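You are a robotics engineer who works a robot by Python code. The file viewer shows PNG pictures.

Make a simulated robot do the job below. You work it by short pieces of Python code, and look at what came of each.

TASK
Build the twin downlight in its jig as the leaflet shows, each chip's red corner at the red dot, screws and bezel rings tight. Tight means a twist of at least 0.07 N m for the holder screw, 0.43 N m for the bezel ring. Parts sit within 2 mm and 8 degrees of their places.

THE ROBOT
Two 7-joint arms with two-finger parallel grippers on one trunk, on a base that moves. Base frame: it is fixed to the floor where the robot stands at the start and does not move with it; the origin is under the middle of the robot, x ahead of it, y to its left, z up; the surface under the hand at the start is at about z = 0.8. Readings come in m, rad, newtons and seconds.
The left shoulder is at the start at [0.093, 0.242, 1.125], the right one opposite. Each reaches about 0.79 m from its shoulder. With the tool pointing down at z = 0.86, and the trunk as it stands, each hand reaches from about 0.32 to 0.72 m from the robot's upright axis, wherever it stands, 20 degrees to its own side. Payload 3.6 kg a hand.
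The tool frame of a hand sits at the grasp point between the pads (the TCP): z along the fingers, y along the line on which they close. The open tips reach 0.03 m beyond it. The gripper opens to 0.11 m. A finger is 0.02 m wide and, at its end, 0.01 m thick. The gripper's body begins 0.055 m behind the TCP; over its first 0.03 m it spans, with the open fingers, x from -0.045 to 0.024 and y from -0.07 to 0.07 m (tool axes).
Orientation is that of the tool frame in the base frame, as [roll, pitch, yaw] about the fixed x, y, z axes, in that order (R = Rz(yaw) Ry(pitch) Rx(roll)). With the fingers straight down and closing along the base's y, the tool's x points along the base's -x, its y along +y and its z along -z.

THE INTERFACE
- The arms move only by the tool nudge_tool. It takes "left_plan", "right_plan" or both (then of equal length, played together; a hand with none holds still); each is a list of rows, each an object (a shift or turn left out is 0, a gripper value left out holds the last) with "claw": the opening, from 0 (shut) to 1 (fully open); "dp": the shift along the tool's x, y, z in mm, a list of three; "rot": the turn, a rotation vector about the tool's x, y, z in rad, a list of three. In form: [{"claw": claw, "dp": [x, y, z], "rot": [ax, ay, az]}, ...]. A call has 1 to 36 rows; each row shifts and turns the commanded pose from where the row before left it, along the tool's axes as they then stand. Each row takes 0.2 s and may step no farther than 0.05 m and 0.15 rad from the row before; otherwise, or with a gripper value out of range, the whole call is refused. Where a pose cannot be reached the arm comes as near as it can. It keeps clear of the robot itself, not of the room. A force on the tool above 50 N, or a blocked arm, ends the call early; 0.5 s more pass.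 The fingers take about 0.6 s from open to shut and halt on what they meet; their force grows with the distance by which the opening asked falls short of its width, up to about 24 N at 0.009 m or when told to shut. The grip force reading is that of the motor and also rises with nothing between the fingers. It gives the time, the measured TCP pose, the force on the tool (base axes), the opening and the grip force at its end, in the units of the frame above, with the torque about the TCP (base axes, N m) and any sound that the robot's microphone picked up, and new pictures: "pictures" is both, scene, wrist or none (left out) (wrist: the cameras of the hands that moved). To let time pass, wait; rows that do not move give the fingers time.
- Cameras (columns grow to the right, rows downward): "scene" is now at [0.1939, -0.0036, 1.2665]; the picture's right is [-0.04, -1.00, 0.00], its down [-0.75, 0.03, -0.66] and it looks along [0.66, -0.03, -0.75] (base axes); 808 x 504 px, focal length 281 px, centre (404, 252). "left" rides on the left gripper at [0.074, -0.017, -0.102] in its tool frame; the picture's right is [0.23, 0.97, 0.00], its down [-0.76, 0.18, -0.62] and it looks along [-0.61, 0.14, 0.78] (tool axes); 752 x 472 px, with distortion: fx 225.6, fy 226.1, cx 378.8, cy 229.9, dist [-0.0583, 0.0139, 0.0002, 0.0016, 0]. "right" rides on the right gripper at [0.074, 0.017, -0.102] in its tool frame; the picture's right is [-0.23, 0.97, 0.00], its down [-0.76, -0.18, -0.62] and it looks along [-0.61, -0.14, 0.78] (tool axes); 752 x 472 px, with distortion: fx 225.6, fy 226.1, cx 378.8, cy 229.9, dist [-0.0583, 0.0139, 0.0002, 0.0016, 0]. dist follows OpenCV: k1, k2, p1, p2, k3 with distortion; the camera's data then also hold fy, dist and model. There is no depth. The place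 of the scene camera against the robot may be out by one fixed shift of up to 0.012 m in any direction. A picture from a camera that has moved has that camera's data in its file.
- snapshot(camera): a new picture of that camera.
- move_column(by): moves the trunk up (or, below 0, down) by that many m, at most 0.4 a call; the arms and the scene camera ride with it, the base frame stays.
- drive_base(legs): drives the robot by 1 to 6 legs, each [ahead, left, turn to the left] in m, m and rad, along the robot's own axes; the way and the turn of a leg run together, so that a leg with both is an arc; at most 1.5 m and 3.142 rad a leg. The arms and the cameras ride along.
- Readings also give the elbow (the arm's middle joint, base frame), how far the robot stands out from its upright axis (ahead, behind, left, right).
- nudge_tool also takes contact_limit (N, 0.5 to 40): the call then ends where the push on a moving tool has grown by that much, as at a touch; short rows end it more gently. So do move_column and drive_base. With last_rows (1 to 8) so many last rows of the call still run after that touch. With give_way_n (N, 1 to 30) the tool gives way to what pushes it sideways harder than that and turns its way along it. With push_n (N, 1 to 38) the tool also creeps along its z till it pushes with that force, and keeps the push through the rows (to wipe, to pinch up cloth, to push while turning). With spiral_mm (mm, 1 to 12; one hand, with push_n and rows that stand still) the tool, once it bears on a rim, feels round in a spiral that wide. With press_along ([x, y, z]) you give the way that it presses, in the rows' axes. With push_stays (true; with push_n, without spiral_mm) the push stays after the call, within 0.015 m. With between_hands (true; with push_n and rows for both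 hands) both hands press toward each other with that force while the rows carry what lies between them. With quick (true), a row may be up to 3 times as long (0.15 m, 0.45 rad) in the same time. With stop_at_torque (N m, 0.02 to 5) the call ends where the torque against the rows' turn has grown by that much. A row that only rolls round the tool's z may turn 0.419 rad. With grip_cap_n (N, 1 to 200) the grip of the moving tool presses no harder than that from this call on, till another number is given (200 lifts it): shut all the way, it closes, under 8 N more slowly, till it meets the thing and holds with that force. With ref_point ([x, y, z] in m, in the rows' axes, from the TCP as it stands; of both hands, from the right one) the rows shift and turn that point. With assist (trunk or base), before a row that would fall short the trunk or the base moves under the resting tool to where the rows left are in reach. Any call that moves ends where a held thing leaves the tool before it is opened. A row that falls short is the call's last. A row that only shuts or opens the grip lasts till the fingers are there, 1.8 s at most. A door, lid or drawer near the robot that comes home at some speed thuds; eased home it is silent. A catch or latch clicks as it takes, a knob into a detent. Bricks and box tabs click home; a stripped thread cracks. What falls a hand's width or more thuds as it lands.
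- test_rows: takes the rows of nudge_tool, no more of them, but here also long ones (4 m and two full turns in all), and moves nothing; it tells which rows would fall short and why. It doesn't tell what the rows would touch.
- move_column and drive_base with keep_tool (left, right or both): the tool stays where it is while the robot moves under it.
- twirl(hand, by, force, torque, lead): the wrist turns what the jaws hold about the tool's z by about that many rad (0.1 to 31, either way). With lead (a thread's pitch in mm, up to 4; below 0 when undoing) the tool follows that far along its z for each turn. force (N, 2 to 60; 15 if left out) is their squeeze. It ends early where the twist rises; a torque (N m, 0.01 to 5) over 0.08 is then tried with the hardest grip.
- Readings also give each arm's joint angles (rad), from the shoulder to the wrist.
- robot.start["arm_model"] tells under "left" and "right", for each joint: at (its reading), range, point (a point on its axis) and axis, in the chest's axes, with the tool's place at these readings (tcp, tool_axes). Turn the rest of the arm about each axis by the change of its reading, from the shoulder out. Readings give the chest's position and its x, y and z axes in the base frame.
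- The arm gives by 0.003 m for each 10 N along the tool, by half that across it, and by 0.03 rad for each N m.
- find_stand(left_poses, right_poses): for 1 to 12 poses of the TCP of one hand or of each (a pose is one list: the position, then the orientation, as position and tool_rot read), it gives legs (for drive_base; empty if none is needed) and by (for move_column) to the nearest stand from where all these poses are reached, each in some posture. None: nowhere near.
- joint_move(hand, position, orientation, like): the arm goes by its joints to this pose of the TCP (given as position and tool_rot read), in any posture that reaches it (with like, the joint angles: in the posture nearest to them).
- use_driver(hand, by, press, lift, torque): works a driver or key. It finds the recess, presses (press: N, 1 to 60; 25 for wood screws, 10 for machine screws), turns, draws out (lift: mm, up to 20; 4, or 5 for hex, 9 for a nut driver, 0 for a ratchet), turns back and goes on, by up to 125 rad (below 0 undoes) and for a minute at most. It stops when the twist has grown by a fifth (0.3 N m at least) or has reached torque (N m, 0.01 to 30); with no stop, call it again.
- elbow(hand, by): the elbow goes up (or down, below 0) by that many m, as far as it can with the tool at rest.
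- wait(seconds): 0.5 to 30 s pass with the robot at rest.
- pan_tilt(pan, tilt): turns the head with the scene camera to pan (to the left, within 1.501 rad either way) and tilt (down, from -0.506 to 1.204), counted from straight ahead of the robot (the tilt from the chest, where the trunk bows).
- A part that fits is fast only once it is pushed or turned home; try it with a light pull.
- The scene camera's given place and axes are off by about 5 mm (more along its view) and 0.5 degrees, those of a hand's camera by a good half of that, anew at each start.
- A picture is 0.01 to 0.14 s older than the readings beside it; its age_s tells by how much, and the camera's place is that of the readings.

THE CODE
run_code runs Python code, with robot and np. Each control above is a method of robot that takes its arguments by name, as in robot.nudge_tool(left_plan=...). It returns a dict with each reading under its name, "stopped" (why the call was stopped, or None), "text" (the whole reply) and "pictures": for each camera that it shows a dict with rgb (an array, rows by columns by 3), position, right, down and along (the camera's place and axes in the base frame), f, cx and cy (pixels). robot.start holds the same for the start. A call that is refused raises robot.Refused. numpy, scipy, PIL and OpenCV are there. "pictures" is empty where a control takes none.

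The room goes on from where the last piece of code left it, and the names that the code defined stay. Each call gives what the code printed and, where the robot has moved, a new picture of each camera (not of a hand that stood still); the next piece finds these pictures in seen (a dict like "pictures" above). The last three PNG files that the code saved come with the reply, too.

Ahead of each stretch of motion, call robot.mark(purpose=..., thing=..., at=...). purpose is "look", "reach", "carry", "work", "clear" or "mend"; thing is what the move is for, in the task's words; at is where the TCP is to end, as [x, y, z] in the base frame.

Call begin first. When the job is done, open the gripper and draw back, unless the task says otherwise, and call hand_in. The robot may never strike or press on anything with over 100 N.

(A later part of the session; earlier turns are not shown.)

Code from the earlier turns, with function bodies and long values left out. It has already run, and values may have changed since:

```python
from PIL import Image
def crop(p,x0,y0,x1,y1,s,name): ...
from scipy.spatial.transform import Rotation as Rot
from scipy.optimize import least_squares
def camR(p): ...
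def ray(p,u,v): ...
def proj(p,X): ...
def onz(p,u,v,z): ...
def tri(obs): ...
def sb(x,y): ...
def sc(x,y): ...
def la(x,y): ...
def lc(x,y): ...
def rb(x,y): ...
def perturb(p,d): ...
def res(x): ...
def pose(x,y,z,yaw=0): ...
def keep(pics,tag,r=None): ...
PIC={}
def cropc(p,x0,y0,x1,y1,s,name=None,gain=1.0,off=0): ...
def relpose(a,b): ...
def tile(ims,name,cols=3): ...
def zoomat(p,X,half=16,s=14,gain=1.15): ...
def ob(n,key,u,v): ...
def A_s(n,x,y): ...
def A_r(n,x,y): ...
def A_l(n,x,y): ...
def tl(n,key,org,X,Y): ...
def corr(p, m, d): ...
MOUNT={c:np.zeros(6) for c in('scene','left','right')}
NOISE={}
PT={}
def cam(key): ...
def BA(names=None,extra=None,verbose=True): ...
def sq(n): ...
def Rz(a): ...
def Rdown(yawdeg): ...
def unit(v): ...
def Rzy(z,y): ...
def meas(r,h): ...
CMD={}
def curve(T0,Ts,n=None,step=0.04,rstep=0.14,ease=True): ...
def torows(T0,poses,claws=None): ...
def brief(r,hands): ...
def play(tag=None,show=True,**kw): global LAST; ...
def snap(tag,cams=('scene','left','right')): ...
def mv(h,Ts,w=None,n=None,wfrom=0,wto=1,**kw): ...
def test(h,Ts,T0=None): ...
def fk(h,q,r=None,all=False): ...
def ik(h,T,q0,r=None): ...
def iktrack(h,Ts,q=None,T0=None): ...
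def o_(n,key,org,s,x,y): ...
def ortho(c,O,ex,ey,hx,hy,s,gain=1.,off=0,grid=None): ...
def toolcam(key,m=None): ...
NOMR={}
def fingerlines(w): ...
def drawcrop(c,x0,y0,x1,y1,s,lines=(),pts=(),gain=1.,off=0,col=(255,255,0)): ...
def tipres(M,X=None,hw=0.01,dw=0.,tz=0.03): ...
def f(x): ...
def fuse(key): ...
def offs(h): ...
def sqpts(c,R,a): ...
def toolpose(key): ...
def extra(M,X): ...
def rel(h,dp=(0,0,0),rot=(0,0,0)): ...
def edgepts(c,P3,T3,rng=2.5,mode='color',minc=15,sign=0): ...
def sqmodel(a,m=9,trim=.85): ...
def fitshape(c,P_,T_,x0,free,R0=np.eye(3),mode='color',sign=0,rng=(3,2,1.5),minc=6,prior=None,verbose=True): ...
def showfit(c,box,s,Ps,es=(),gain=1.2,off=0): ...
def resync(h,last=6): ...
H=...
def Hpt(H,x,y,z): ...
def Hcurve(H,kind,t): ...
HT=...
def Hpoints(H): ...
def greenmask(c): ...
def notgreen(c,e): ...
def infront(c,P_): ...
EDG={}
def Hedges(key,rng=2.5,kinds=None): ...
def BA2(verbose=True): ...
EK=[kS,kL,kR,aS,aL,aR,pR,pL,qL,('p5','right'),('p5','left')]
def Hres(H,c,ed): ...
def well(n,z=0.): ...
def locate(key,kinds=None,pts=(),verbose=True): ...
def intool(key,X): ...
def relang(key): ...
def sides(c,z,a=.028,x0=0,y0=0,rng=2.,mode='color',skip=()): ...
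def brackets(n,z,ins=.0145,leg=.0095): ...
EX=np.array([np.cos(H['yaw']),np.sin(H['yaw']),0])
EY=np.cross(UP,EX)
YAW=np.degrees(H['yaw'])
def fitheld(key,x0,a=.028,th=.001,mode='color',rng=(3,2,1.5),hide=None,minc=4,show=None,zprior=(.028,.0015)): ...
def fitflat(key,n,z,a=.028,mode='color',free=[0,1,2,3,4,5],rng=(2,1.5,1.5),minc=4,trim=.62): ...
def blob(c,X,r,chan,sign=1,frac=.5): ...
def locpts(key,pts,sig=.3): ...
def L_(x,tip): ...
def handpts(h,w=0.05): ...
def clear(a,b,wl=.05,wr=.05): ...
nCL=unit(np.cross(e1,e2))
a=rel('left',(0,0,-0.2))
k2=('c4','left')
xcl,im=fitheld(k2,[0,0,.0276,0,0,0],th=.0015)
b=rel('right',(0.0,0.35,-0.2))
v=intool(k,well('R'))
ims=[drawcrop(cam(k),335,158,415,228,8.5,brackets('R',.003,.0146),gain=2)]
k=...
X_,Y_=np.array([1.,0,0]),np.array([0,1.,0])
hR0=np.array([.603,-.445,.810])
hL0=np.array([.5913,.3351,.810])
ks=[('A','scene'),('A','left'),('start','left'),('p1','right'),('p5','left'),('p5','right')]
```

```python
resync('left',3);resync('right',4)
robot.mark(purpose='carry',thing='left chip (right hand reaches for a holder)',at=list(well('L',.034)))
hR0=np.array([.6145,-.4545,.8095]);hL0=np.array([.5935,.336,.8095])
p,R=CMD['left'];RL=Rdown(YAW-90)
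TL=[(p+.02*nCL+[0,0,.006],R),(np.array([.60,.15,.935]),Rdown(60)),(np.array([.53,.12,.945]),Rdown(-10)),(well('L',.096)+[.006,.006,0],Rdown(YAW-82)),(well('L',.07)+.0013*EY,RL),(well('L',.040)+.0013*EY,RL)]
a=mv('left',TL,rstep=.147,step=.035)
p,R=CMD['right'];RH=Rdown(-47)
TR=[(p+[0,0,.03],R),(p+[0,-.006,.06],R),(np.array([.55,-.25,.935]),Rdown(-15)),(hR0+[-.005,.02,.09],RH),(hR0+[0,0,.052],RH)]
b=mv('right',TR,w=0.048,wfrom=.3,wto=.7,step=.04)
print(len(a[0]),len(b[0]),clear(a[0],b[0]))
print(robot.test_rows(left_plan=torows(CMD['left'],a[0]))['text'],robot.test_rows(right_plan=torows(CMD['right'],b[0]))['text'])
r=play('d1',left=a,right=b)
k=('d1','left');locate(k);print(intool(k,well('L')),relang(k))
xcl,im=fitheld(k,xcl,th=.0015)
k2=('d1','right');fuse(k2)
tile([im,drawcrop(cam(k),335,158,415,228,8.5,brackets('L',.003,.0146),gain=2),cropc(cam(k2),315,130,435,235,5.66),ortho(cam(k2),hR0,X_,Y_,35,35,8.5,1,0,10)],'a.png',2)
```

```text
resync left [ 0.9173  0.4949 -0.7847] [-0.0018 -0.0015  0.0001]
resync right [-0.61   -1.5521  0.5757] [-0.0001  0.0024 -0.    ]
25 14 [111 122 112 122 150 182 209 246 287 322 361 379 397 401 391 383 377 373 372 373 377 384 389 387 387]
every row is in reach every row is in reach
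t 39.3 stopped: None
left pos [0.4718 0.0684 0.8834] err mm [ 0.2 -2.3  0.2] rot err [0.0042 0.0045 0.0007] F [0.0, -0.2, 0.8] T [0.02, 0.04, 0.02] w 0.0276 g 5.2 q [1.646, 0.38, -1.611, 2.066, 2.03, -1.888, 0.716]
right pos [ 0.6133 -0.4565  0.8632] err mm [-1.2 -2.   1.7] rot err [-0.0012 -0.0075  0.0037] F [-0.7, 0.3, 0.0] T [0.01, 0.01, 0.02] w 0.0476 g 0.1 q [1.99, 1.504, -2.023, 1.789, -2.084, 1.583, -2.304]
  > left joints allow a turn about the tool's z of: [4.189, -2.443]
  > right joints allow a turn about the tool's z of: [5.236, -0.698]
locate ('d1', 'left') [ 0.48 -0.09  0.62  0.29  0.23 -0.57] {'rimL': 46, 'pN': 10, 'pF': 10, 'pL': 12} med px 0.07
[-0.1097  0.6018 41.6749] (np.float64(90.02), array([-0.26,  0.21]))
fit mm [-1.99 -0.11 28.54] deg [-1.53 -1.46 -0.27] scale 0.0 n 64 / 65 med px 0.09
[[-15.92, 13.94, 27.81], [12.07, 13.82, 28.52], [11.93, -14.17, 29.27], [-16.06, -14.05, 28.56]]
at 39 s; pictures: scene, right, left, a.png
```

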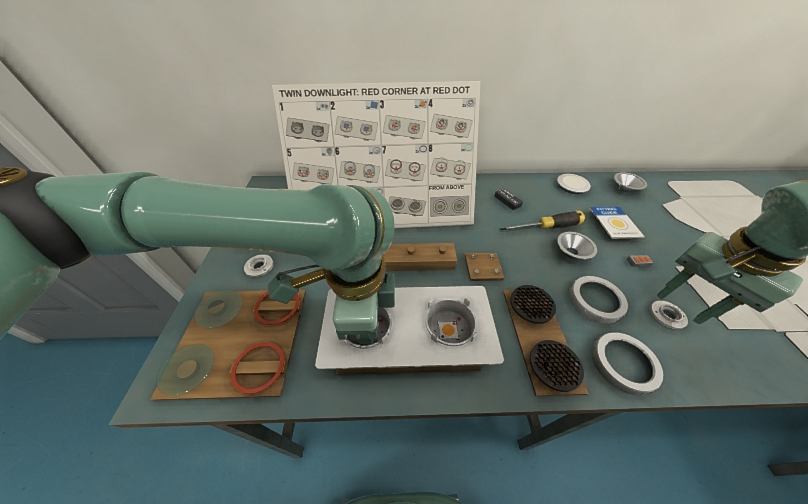

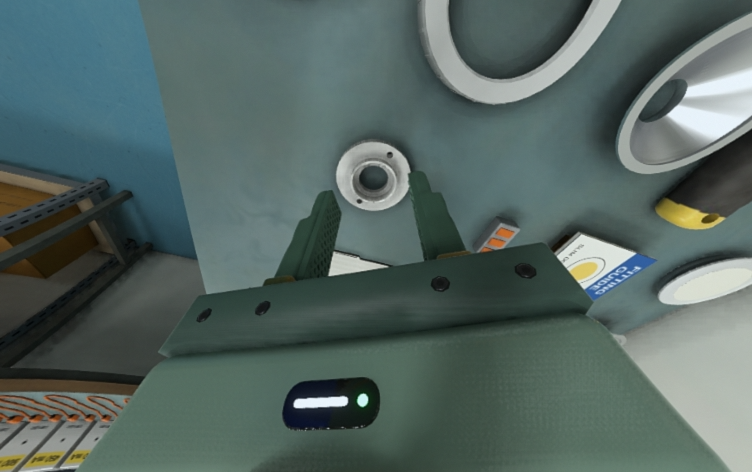

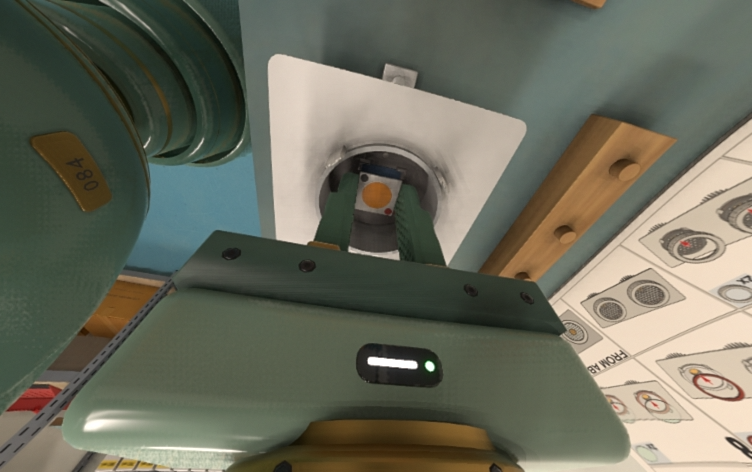

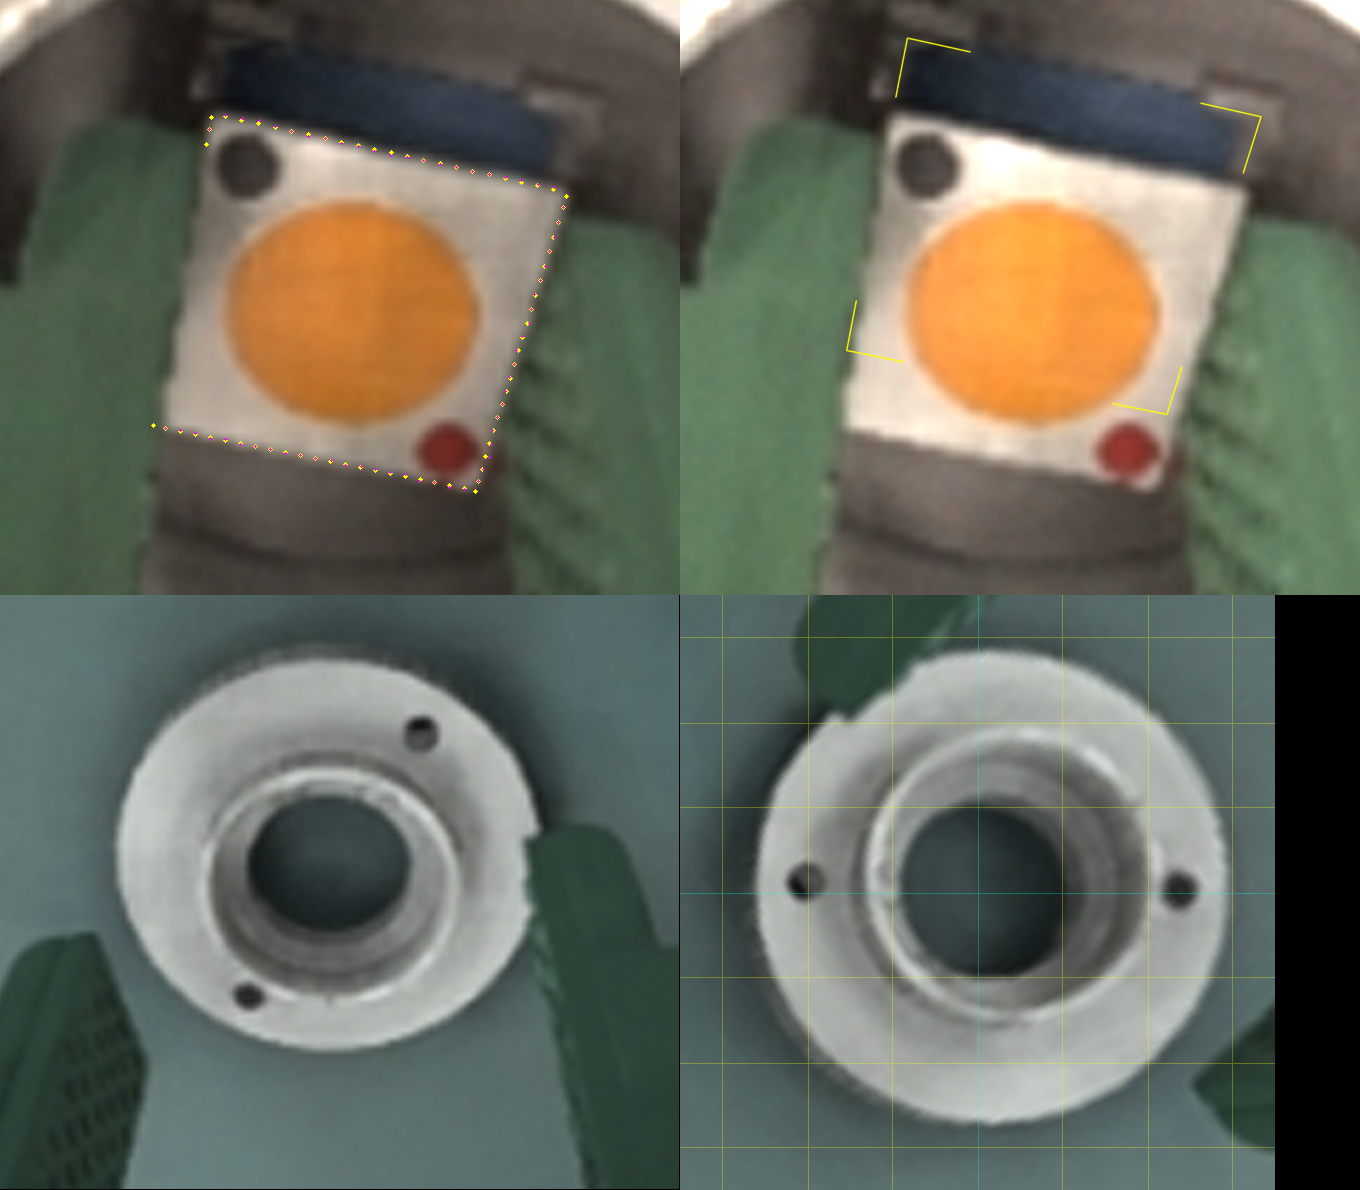

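```python
def circ(r,n=60,z=0):
    t=np.linspace(0,2*np.pi,n,endpoint=False);return np.c_[r*np.cos(t),r*np.sin(t),z+0*t],np.c_[-np.sin(t),np.cos(t),0*t]
def fitcirc(c,X,r,free=[0,1,6],sign=0,mode=(1/3,1/3,1/3),rng=(4,2,1.5),minc=6,R0=np.eye(3),n=72,mask=True,bias=0.,verbose=True,sel=None,prior=None):
    P_,T_=circ(r,n)
    if sel is not None: m=sel(P_);P_,T_=P_[m],T_[m]
    x=np.r_[X,0,0,0,0.]
    def W(x):
        R=R0@Rot.from_rotvec(x[3:6]).as_matrix();return x[:3]+(P_*(1+x[6]))@R.T,T_@R.T
    for g in rng:
        e,nn,ok,b=edgepts(c,*W(x),rng=g,mode=mode,minc=minc,sign=sign)
        if mask: ok&=notgreen(c,e)
        def f(y):
            z=x.copy();z[free]=y;q=(((proj(c,W(z)[0])-e)*nn).sum(1)[ok]+bias)/0.2
            return q if prior is None else np.r_[q,prior(z)]
        s=least_squares(f,x[free],x_scale=1e-3,loss='cauchy');x[free]=s.x
    if verbose: print('circle mm',np.round(x[:3]*1e3,2),'r',round(r*(1+x[6])*1e3,2),'tilt',np.round(np.degrees(x[3:5]),2),'n',ok.sum(),'med px',round(np.median(np.abs(s.fun))*.2,2))
    return x,W(x)[0],e[ok]
k2=('d1','right');tc=toolcam(k2)
h1=blob(tc,(315+421/5.66,130+(734-595)/5.66),5.5,(1,1,1),-1,frac=.35);h2=blob(tc,(315+249/5.66,130+(996-595)/5.66),4.5,(1,1,1),-1,frac=.4);print(h1,h2)
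print(intool(k2,hR0))
for z in(.052,.053,.054,.055):
    A_,B_=onz(tc,*h1,z),onz(tc,*h2,z);print(z,(A_+B_)/2*1e3,np.linalg.norm(A_-B_),np.degrees(np.arctan2(*(A_-B_)[[1,0]])))
    x,Pw,e=fitcirc(tc,[-.002,0,z],.0275,sign=-1)
x,Pw2,e2=fitcirc(tc,[x[0],x[1],.047],.0165,sign=-1,rng=(2,1.5),minc=3,free=[0,1,6])
Image.fromarray(showfit(tc,(320,130,430,220),10,[Pw,Pw2],[e,e2],gain=1)).save('a.png')
```

```text
(np.float64(388.7660008540125), np.float64(155.6427747382374)) (np.float64(358.98913067837975), np.float64(200.68854452958416))
[ 1.099   0.5308 53.6104]
0.052 [-0.1783 -0.0916 52.    ] 0.04238822492705667 44.79450384610649
circle mm [ 0.16  0.11 52.  ] r 27.34 tilt [0. 0.] n 64 med px 0.09
0.053 [-0.6497 -0.2272 53.    ] 0.04266650950464875 44.79450384610648
circle mm [-0.31 -0.02 53.  ] r 27.51 tilt [0. 0.] n 64 med px 0.08
0.054 [-1.1212 -0.3629 54.    ] 0.042944794082240854 44.79450384610647
circle mm [-0.78 -0.16 54.  ] r 27.69 tilt [0. 0.] n 64 med px 0.09
0.055 [-1.5926 -0.4986 55.    ] 0.04322307865983295 44.79450384610647
circle mm [-1.25 -0.29 55.  ] r 27.87 tilt [0. 0.] n 64 med px 0.09
circle mm [-0.33  0.06 47.  ] r 16.72 tilt [0. 0.] n 66 med px 0.1
at 39 s; pictures: a.png
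```

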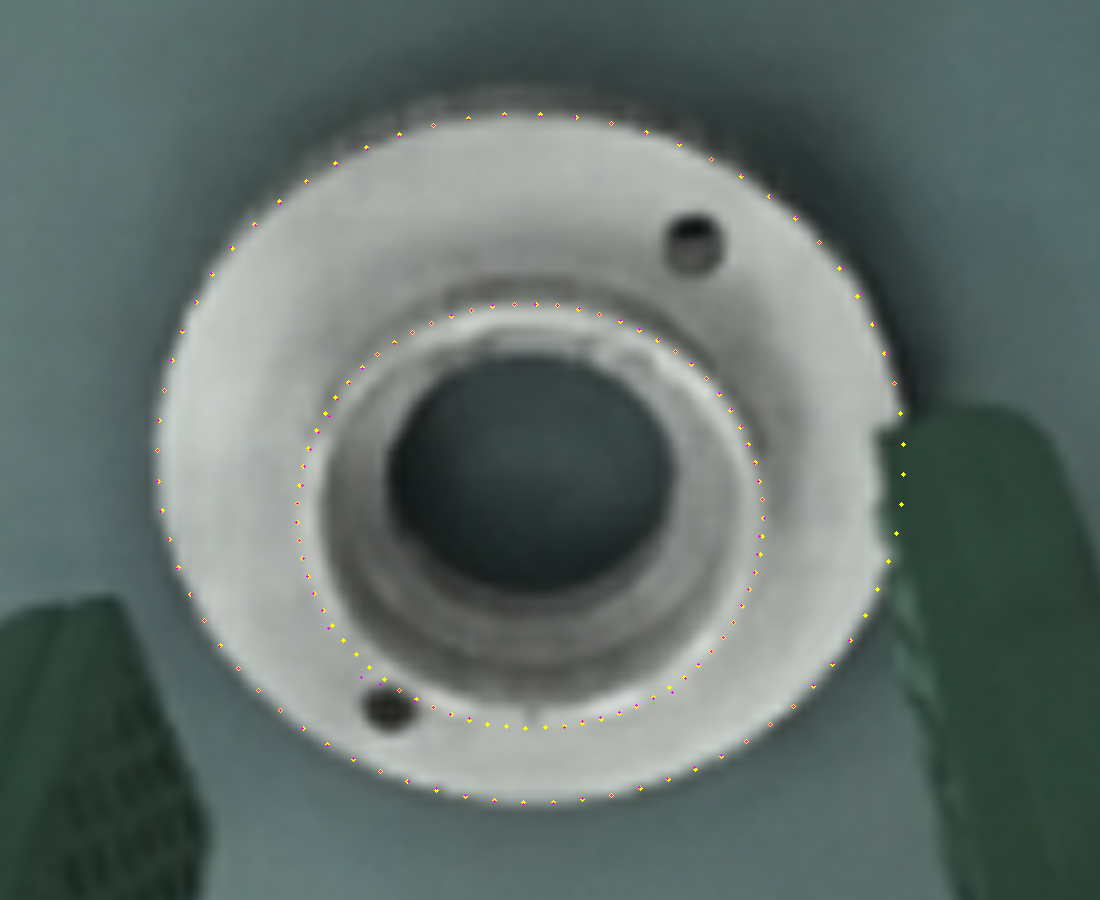

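```python
r=play('d2',left=([rel('left',(1.1,.4,2.8)),rel('left',(1.2,.45,6)),rel('left',(1.2,.45,7.6))],None),right=mv('right',[rel('right',(-1.2,-0.3,23.8))],n=3))
k=('d2','left');locate(k);print(intool(k,well('L')),relang(k))
xcl,im=fitheld(k,xcl,th=.0015)
k2=('d2','right');fuse(k2);tc=toolcam(k2)
x,Pw,e=fitcirc(tc,[0,0,.031],.0279,free=[0,1,2],sign=-1)
x2,Pw2,e2=fitcirc(tc,[x[0],x[1],x[2]-.006],.0169,sign=-1,rng=(2,1.5),minc=3,free=[0,1,2])
tile([im,drawcrop(cam(k),335,158,415,228,8.5,brackets('L',.003,.0146),gain=2),showfit(tc,(315,135,435,240),5.66,[Pw,Pw2],[e,e2],gain=1)],'a.png',2)
```

```text
t 40.5 stopped: None
left pos [0.4717 0.0713 0.8757] err mm [-0.1 -0.6  0.1] rot err [0.0038 0.0014 0.0047] F [-1.0, 0.4, 2.0] T [0.05, -0.04, 0.01] w 0.0276 g 5.9 q [1.628, 0.387, -1.618, 2.065, 2.002, -1.881, 0.709]
right pos [ 0.6158 -0.4564  0.8393] err mm [ 0.7 -0.8  1.6] rot err [-0.0012 -0.0075  0.0037] F [0.1, 0.0, 0.4] T [-0.02, -0.01, 0.04] w 0.0476 g 0.1 q [1.929, 1.478, -2.042, 1.761, -2.054, 1.484, -2.262]
  > left joints allow a turn about the tool's z of: [4.189, -2.443]
  > right joints allow a turn about the tool's z of: [5.236, -0.698]
locate ('d2', 'left') [ 0.03 -0.52  0.8  -0.21  0.86 -0.26] {'rimL': 35, 'pN': 9, 'pF': 9, 'pL': 12} med px 0.07
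[-1.9161  0.9399 33.3397] (np.float64(90.19), array([-0.2,  0.1]))
fit mm [-2.26 -0.02 28.96] deg [-1.6  -0.96 -0.36] scale 0.0 n 60 / 65 med px 0.08
[[-16.17, 14.06, 28.33], [11.83, 13.89, 28.8], [11.64, -14.1, 29.58], [-16.35, -13.93, 29.11]]
circle mm [-0.6  -1.34 31.39] r 27.9 tilt [0. 0.] n 50 med px 0.08
circle mm [-0.25 -1.13 24.61] r 16.9 tilt [0. 0.] n 65 med px 0.09
at 40 s; pictures: scene, right, left, a.png
```

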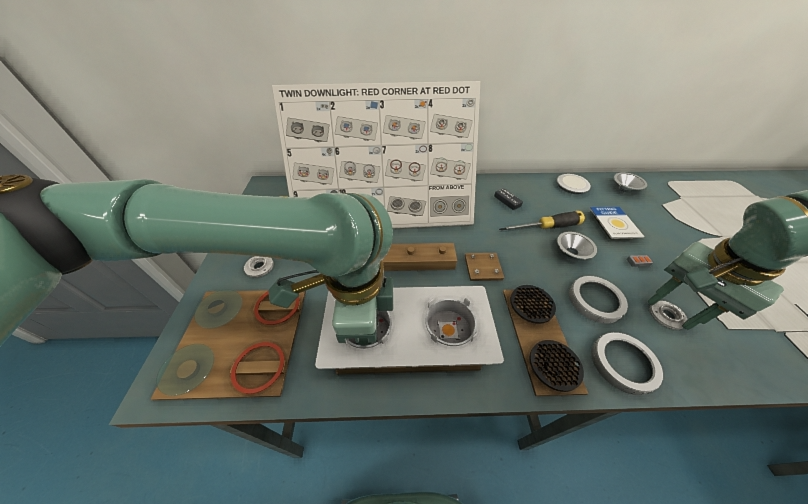

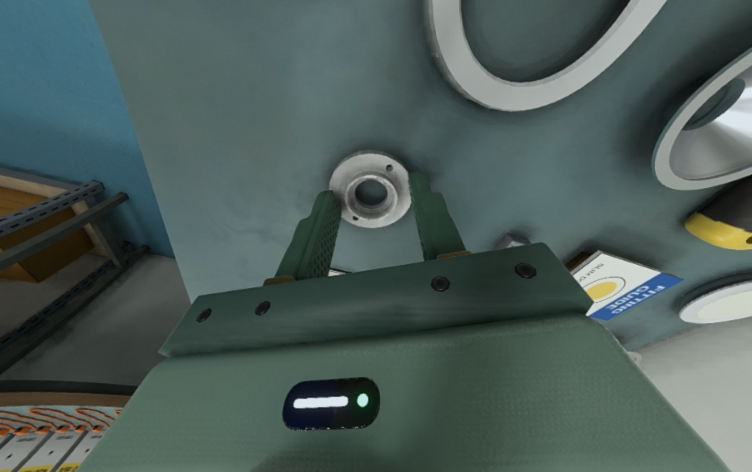

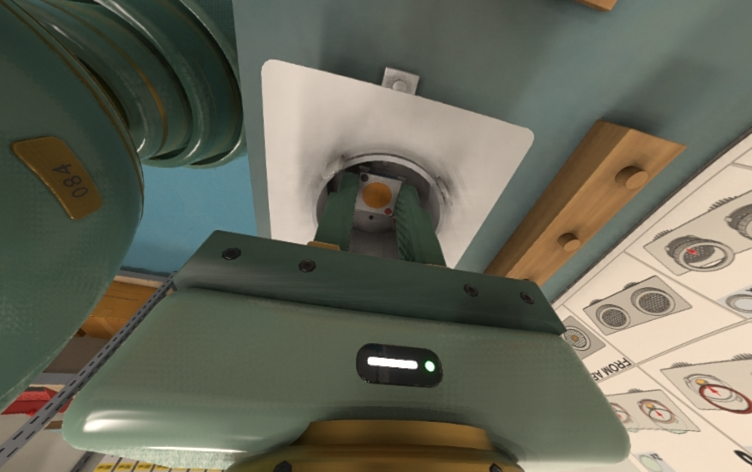

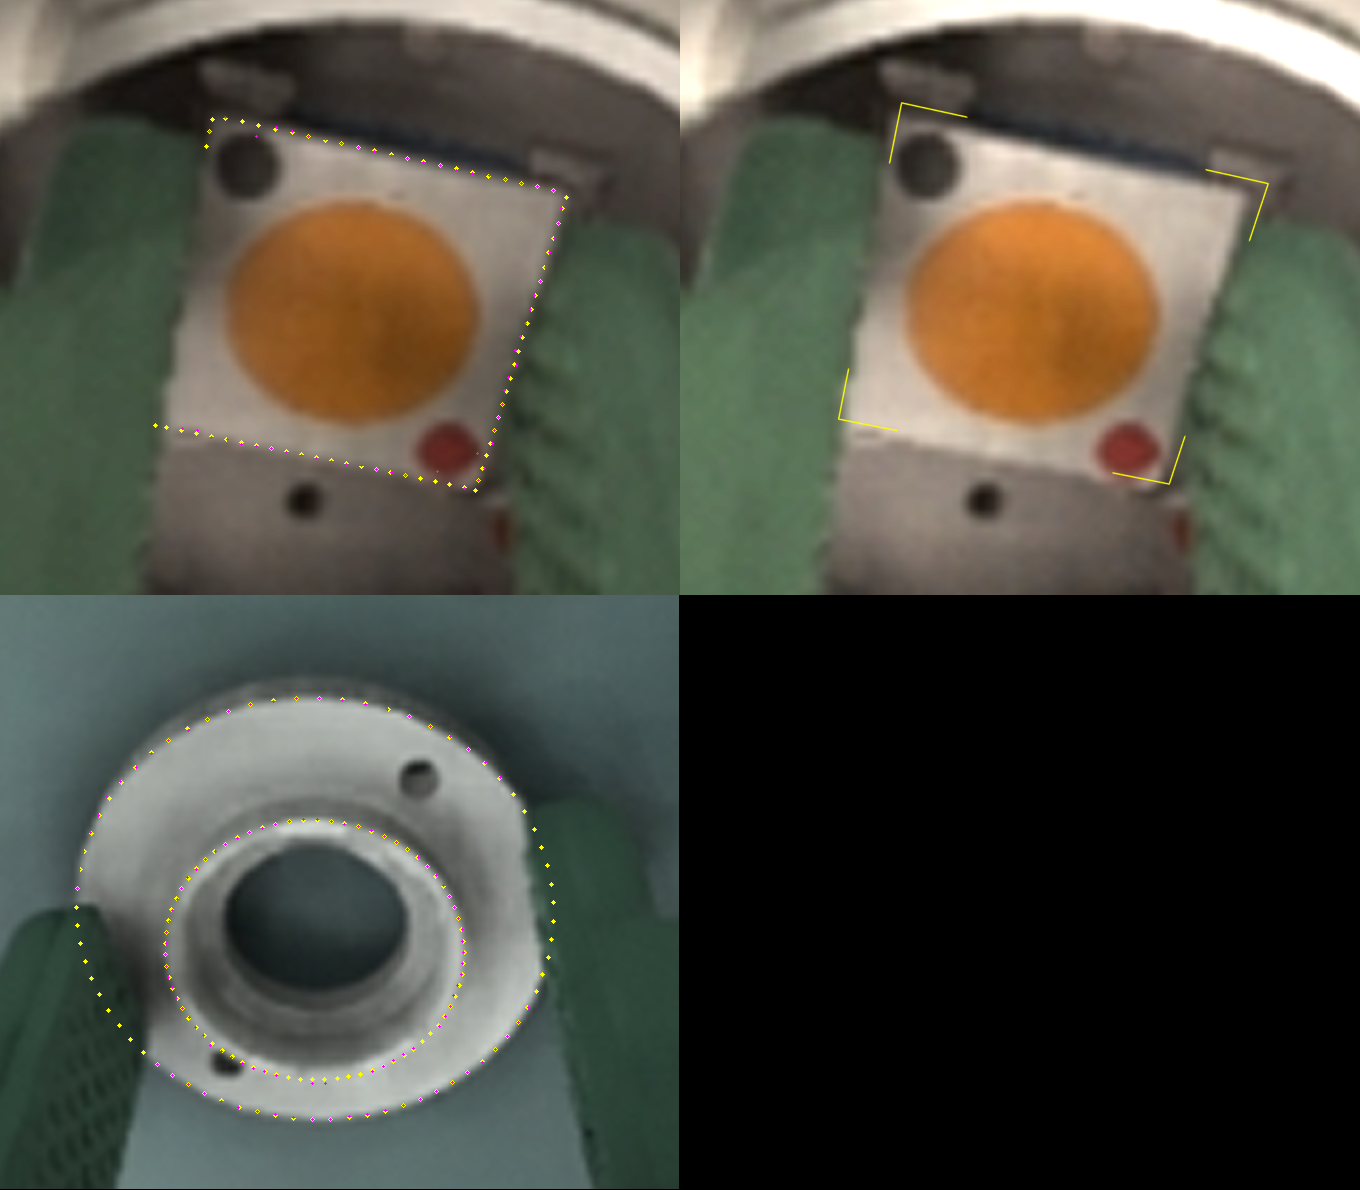

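```python
a=rel('left',(0,0.65,-0.35));b=rel('right',(-0.5,-1.1,0.3))
r=play('d3',left=([a,a],None),right=([b,b],[None,0.0]),grip_cap_n=10)
k=('d3','left');locate(k);v=intool(k,well('L'));print(v,relang(k))
k2=('d3','right');fuse(k2);tc=toolcam(k2)
x,Pw,e=fitcirc(tc,[0,0,.031],.0279,free=[0,1,2,3,4],sign=-1)
ims=[drawcrop(cam(k),335,158,415,228,8.5,brackets('L',.003,.0146),gain=2),showfit(tc,(315,135,435,240),5.66,[Pw],[e],gain=1)]
if abs(v[0]+1.7)<0.45 and abs(v[1])<0.45:
    r=play('d4',left=([a],[0.034]));k=('d4','left');locate(k);print(intool(k,well('L')))
    fitflat(k,'L',.0025);fitflat(k,'L',.0025,free=[0,1,5])
    ims.append(ortho(cam(k),well('L',.0025),EX,EY,22,22,13,2.0,20))
tile(ims,'a.png',2)
```

```text
t 42.0 stopped: None
left pos [0.4716 0.073  0.8754] err mm [-0.9  0.9 -0.6] rot err [ 0.0046  0.0025 -0.0043] F [0.0, 0.1, 0.0] T [0.0, 0.01, -0.01] w 0.0273 g 9.0 q [1.627, 0.387, -1.616, 2.061, 2.004, -1.883, 0.698]
right pos [ 0.6158 -0.4573  0.8365] err mm [ 1.2 -0.6 -0.9] rot err [-0.0012 -0.0075  0.0057] F [0.3, 0.2, 0.8] T [0.02, -0.02, 0.0] w 0.0327 g 9.2 q [1.925, 1.478, -2.04, 1.756, -2.051, 1.48, -2.267]
  > left joints allow a turn about the tool's z of: [4.189, -2.443]
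  > right joints allow a turn about the tool's z of: [5.236, -0.698]
locate ('d3', 'left') [ 0.49 -0.53  0.75 -0.55 -0.26 -0.22] {'rimL': 36, 'pN': 9, 'pF': 9, 'pL': 12} med px 0.06
[-1.8352 -0.1054 33.7043] (np.float64(89.68), array([-0.26,  0.14]))
circle mm [ 0.09  0.14 29.92] r 27.9 tilt [0.15 0.78] n 41 med px 0.07
t 43.1 stopped: None
left pos [0.4714 0.0735 0.8752] err mm [-1.1  1.4 -0.8] rot err [-0.0026 -0.0021 -0.0043] F [0.9, 0.5, -0.1] T [0.0, 0.02, 0.03] w 0.0342 g 0.1 q [1.623, 0.394, -1.613, 2.07, 1.993, -1.876, 0.695]
  > left joints allow a turn about the tool's z of: [4.189, -2.443]
locate ('d4', 'left') [-0.6  -1.16  0.34 -0.45  0.14  4.88] {'rimL': 24, 'pN': 9, 'pF': 9, 'pL': 12} med px 0.08
[-2.2092  0.4325 33.2089]
in well L [ 0.27 -0.44  1.04] deg [-0.38 -0.17 -0.3 ] 44
in well L [0.13 0.32 2.5 ] deg [ 0.    0.   -0.32] 44
at 43 s; pictures: scene, right, left, a.png
```

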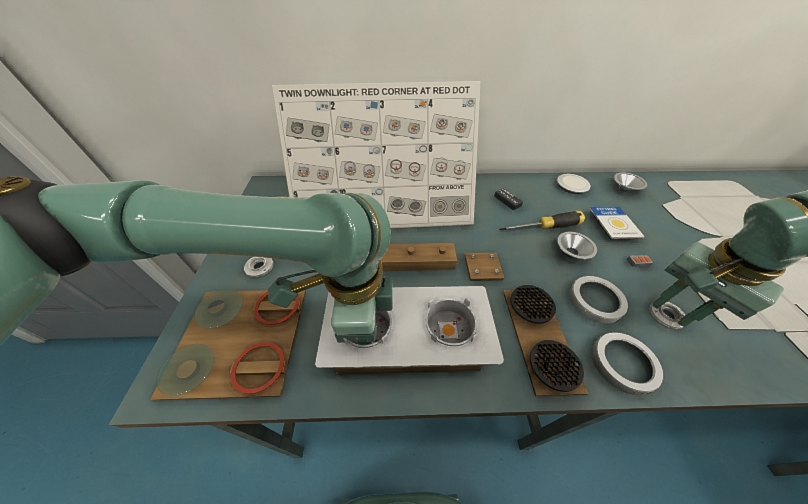

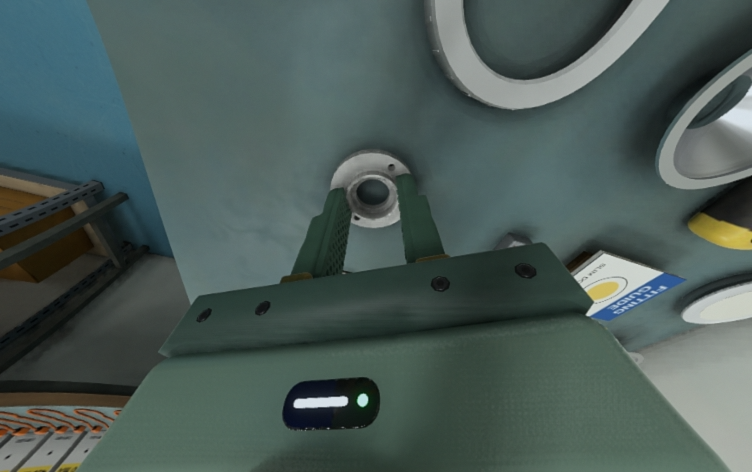

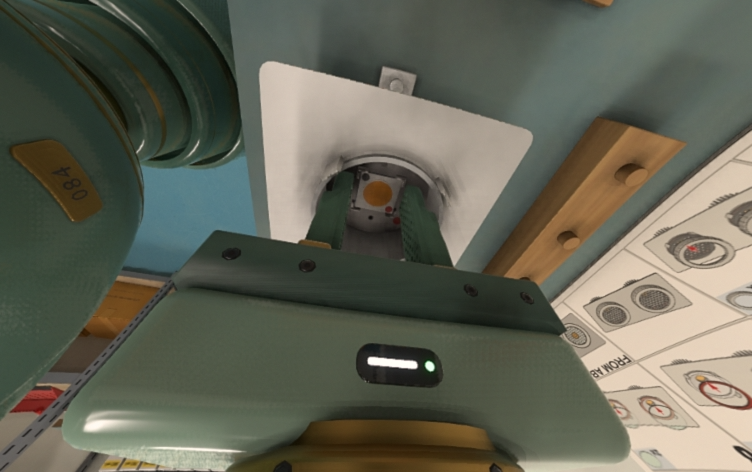

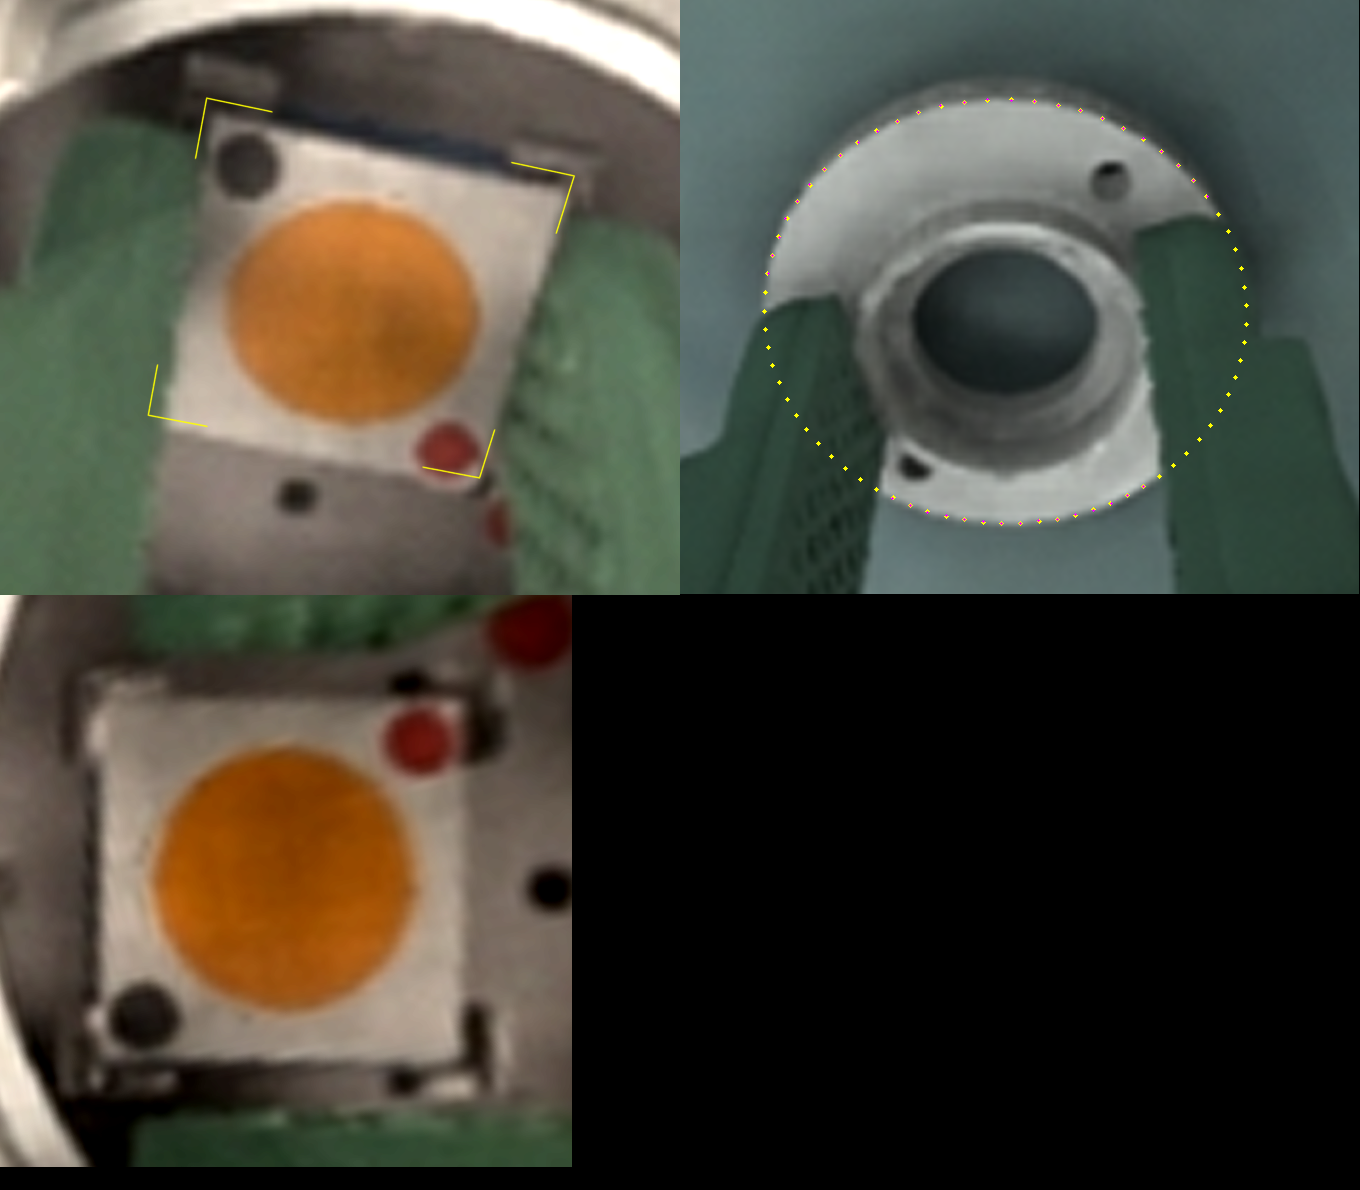

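```python
def holefit(c,X,r=.0022,verbose=False):
    x,Pw,e=fitcirc(c,X,r,free=[0,1,6],sign=1,rng=(2,1.3,1.0),minc=4,n=24,mask=False,verbose=verbose);return x[:3],r*(1+x[6]),Pw,e
def holderfit(key,X0_,ang,r=.0279,free=[0,1,2],far=False):
    tc=toolcam(key);x,Pw,e=fitcirc(tc,X0_,r,free=free,sign=-1)
    hx,hr,P2,e2=holefit(tc,x[:3]+.022*np.array([np.cos(ang),np.sin(ang),0]))
    d=hx-x[:3];a=np.arctan2(d[1],d[0]);print('hole',np.round(hx*1e3,2),'r',round(hr*1e3,2),'dist',round(np.linalg.norm(d)*1e3,2),'angle',round(np.degrees(a),2))
    return x,a,showfit(tc,(315,135,435,240),5.66,[Pw,P2],[e,e2],gain=1.2)
k2=('d3','right');xh,ah,im=holderfit(k2,[0,0,.030],np.radians(45))
# the +y hole must come to the housing's +y: tool yaw
def yawfor(a): return YAW-(90-np.degrees(a))
print(yawfor(ah),(Rdown(yawfor(ah))@[np.cos(ah),np.sin(ah),0]),EY)
resync('left',3);resync('right',3)
robot.mark(purpose='carry',thing='right holder (left hand reaches for the other)',at=list(well('R',.038)))
p,R=CMD['right'];RW=Rdown(yawfor(ah))
TR=[(p+[0,0,.025],R),(np.array([.59,-.38,.90]),R),(well('R',.102)+[.005,-.03,0],RW),(well('R',.08),RW),(well('R',.046),RW)]
b=mv('right',TR,step=.038)
hL0=np.array([.5935,.3365,.808]);p,R=CMD['left'];RH=Rdown(-73.5)
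TL=[(p+[0,0,.03],R),(p+[0,.006,.06],R),(np.array([.55,.25,.925]),RH),(hL0+[-.003,-.01,.085],RH),(hL0+[0,0,.050],RH)]
a=mv('left',TL,w=0.046,wfrom=.3,wto=.7,step=.04)
print(len(a[0]),len(b[0]),clear(a[0],b[0]))
r=play('h1',left=a,right=b)
k=('h1','right');locate(k);print(intool(k,well('R')),intool(k,PT['hRL']),relang(k))
xh,ah,im=holderfit(k,xh[:3],ah)
k2=('h1','left');fuse(k2);print(intool(k2,hL0))
xg,ag,im2=holderfit(k2,intool(k2,hL0)*1e-3,np.radians(45))
tile([im,im2],'a.png',2)
```

```text
circle mm [-0.19 -0.01 30.6 ] r 27.9 tilt [0. 0.] n 42 med px 0.1
hole [15.5  15.58 30.6 ] r 2.23 dist 22.12 angle 44.82
-33.97969272042097 [-0.1942  0.981   0.    ] [-0.1942  0.981   0.    ]
resync left [-1.1481 -0.7903  0.7856] [ 0.001   0.0009 -0.0009]
resync right [1.7765 0.049  0.5068] [-0.0008 -0.0075  0.0034]
11 14 [390 375 349 341 337 336 334 334 335 325 303 268 253 253]
t 46.4 stopped: None
left pos [0.5927 0.3356 0.8565] err mm [-0.8 -0.9 -1.5] rot err [-0.0005  0.0015  0.0022] F [0.1, 0.3, 0.4] T [0.01, 0.0, -0.04] w 0.0461 g 0.0 q [1.475, 0.799, -1.372, 1.529, 1.958, -1.869, -0.178]
right pos [ 0.4949 -0.0577  0.891 ] err mm [-1.9 -1.1  1.8] rot err [ 0.0001  0.0048 -0.0025] F [0.3, 0.0, -0.2] T [0.0, -0.03, 0.01] w 0.0327 g 8.3 q [1.862, 0.51, -1.826, 2.164, -2.103, 1.614, -1.175]
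  > left joints allow a turn about the tool's z of: [2.967, -3.316]
  > right joints allow a turn about the tool's z of: [4.712, -1.92]
locate ('h1', 'right') [ 0.38 -0.12 -0.33 -0.07  1.65  8.19] {'rimL': 20, 'rimR': 39, 'pN': 13, 'pF': 15, 'pR': 3} med px 0.08
[-0.3819  0.464  47.1419] [15.1779 16.096  47.1731] (np.float64(135.13), array([-0.27,  0.15]))
circle mm [-0.42 -0.23 30.95] r 27.9 tilt [0. 0.] n 30 med px 0.12
hole [15.39 15.47 30.95] r 2.25 dist 22.29 angle 44.81
[ 1.0212  1.4401 49.1175]
circle mm [ 1.74  3.09 49.02] r 27.9 tilt [0. 0.] n 60 med px 0.08
hole [17.48 18.52 49.02] r 2.14 dist 22.04 angle 44.42
at 46 s; pictures: scene, right, left, a.png
```

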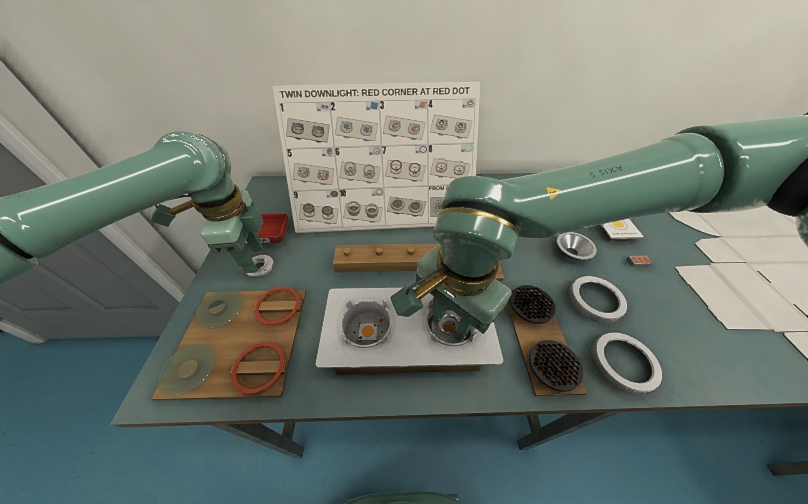

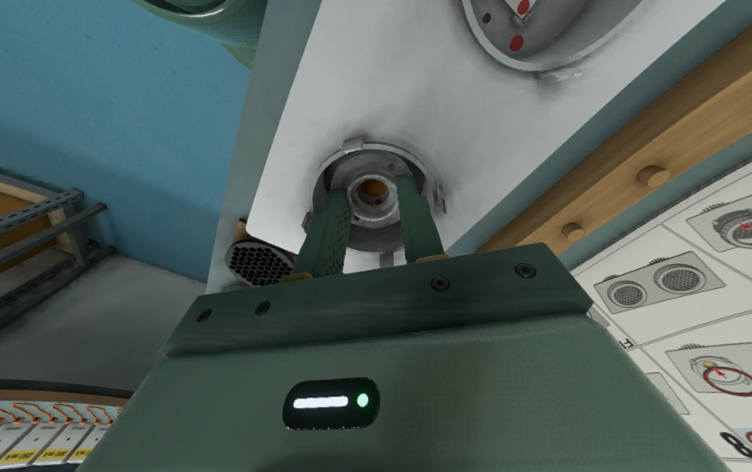

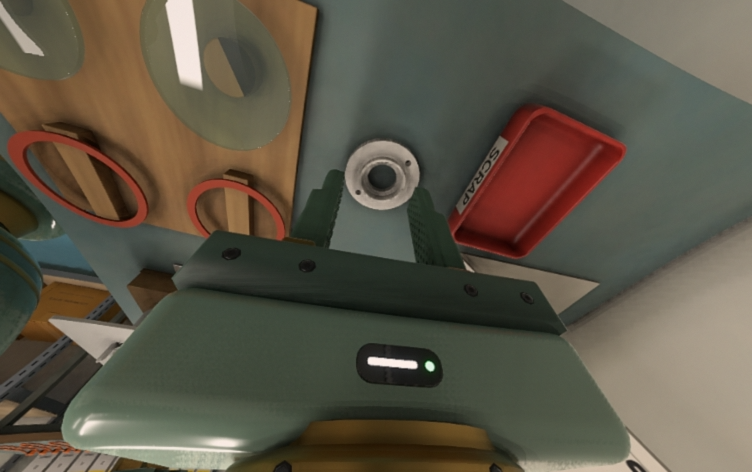

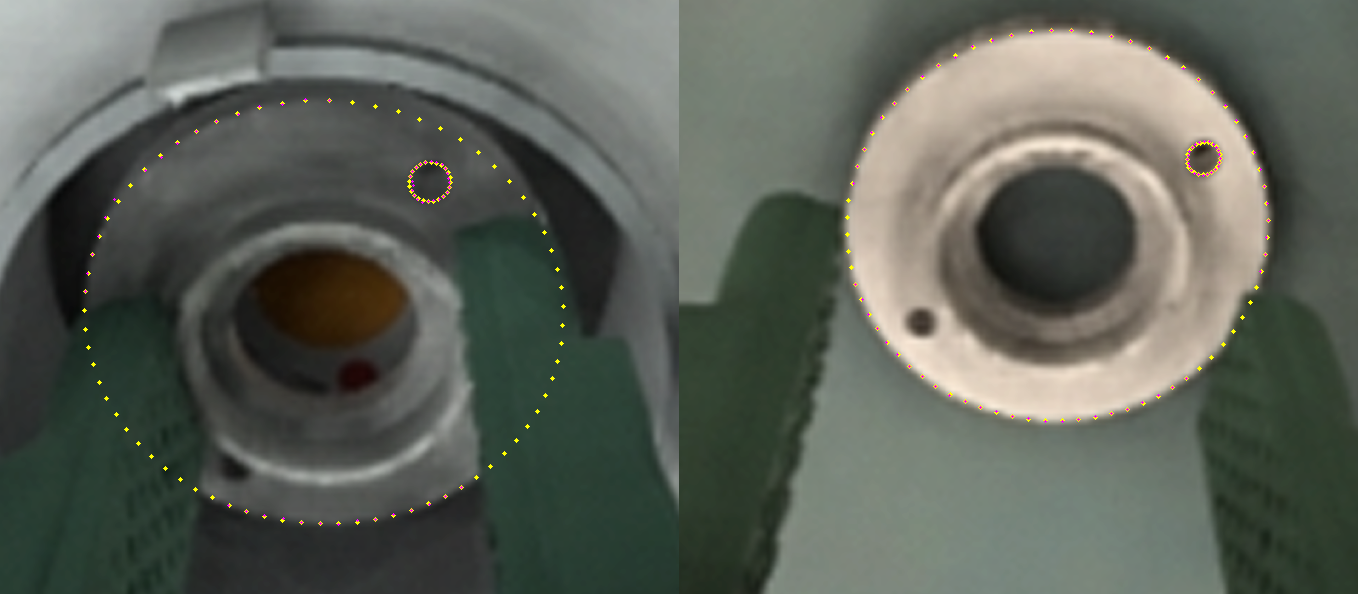

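```python
k=('h1','right');c=cam(k)
for n,rr,ch in(('hLR',8,(-1,-1,-1)),('reddotL',12,(1,-1,0))): print(n,proj(c,PT[n]),blob(c,PT[n],rr,ch))
Image.fromarray(showfit(c,(230,0,730,290),2.8,[Hcurve(H,n,t) for n,t in HT.items()],gain=1.1)).save('a.png')
print(PIC[k]['age_s'],PIC[k]['rpy'],Rot.from_matrix(PIC[k]['raw'][1].T@NOMR['right']).as_euler('xyz'),Rot.from_matrix(CMD['right'][1]).as_euler('xyz'),Rot.from_matrix(toolpose(k)[1]).as_euler('xyz'))
```

```text
hLR [[486.6799  17.9635]] (np.float64(486.2972115053083), np.float64(17.911514386106468))
reddotL [[516.1909  42.9056]] (np.float64(516.2644727360098), np.float64(42.549843862594095))
0.111 [-3.139 -0.004  2.546] [-3.1408 -0.0027  2.5456] [3.1416 0.     2.5485] [-3.1389 -0.0047  2.554 ]
at 46 s; pictures: a.png
```

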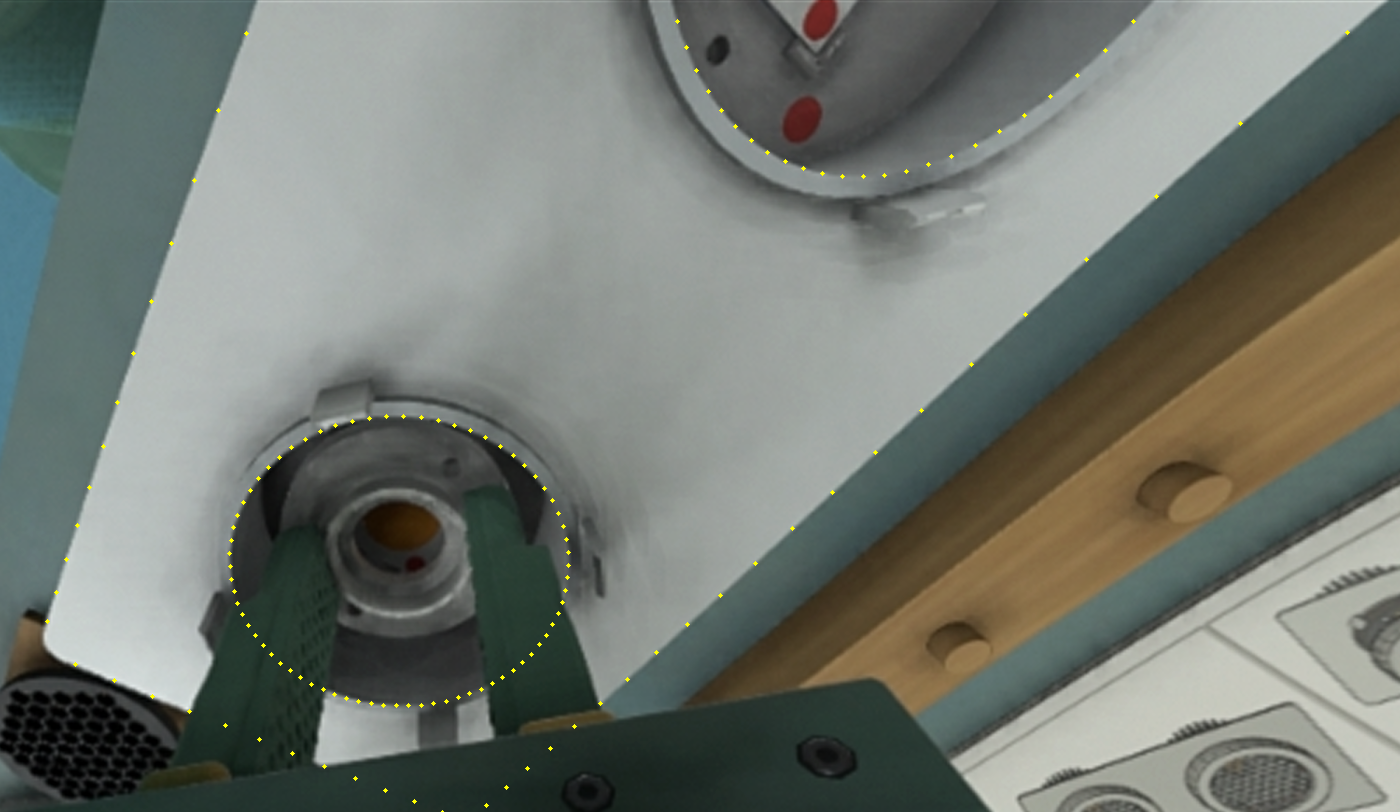

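```python
def locate(key,kinds=None,pts=(),verbose=True):
    fuse(key)
    for g in(3.5,2,1.5):
        Hedges(key,g,kinds)
        def f(d):
            c=corr(PIC[key],MOUNT[key[1]],d);r=[Hres(H,c,EDG[key])*2,d/np.r_[[.0009]*3,[.002,.002,.005]]]
            for X,u,v in pts: r.append((proj(c,X)[0]-[u,v])/.3)
            return np.concatenate(r)
        s=least_squares(f,NOISE.get(key,np.zeros(6)),x_scale=1e-3,loss='cauchy');NOISE[key]=s.x
    ed=EDG[key] if key in EK else EDG.pop(key)
    if verbose: print('locate',key,np.round(s.x*1e3,2),{n:len(v[0]) for n,v in ed.items()},'med px',round(np.median(np.abs(s.fun))*.3,2))
    return toolpose(key)
r=play('h2',left=mv('left',[rel('left',(1.6,2.9,17.9))],n=3),right=mv('right',[rel('right',(-0.15,0.4,6.3),(0,0,.004))],n=3))
k=('h2','right');locate(k);print(intool(k,well('R')),intool(k,PT['hRL']),relang(k))
xh,ah,im=holderfit(k,xh[:3],ah)
k2=('h2','left');fuse(k2)
xg,ag,im2=holderfit(k2,[0,0,.031],np.radians(45))
tile([im,im2],'a.png',2)
```

```text
t 47.4 stopped: None
left pos [0.5957 0.3402 0.8385] err mm [-0.1  1.3 -1.6] rot err [-0.0005  0.0015  0.0022] F [0.6, 0.0, 0.5] T [-0.02, 0.03, 0.0] w 0.0461 g 0.1 q [1.436, 0.787, -1.365, 1.491, 1.915, -1.831, -0.222]
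right pos [ 0.4963 -0.0551  0.8824] err mm [-0.9  1.3 -0.5] rot err [-0.0016  0.0059  0.0015] F [-0.4, -0.3, 1.2] T [0.0, -0.02, -0.01] w 0.0327 g 9.1 q [1.85, 0.503, -1.834, 2.154, -2.115, 1.604, -1.171]
  > left joints allow a turn about the tool's z of: [2.793, -3.316]
  > right joints allow a turn about the tool's z of: [4.712, -1.92]
locate ('h2', 'right') [-0.65 -0.67  0.61  0.06  0.88  7.22] {'rimL': 20, 'rimR': 37, 'pN': 13, 'pF': 15, 'pR': 3} med px 0.08
[-0.9587 -1.0358 40.864 ] [14.6048 14.5925 40.8885] (np.float64(135.12), array([-0.27,  0.18]))
circle mm [ 0.55  0.41 29.34] r 27.9 tilt [0. 0.] n 24 med px 0.1
hole [16.02 16.21 29.34] r 2.17 dist 22.11 angle 45.61
circle mm [-1.67 -0.15 31.28] r 27.9 tilt [0. 0.] n 49 med px 0.06
hole [14.2  15.34 31.28] r 2.19 dist 22.18 angle 44.28
at 47 s; pictures: scene, right, left, a.png
```

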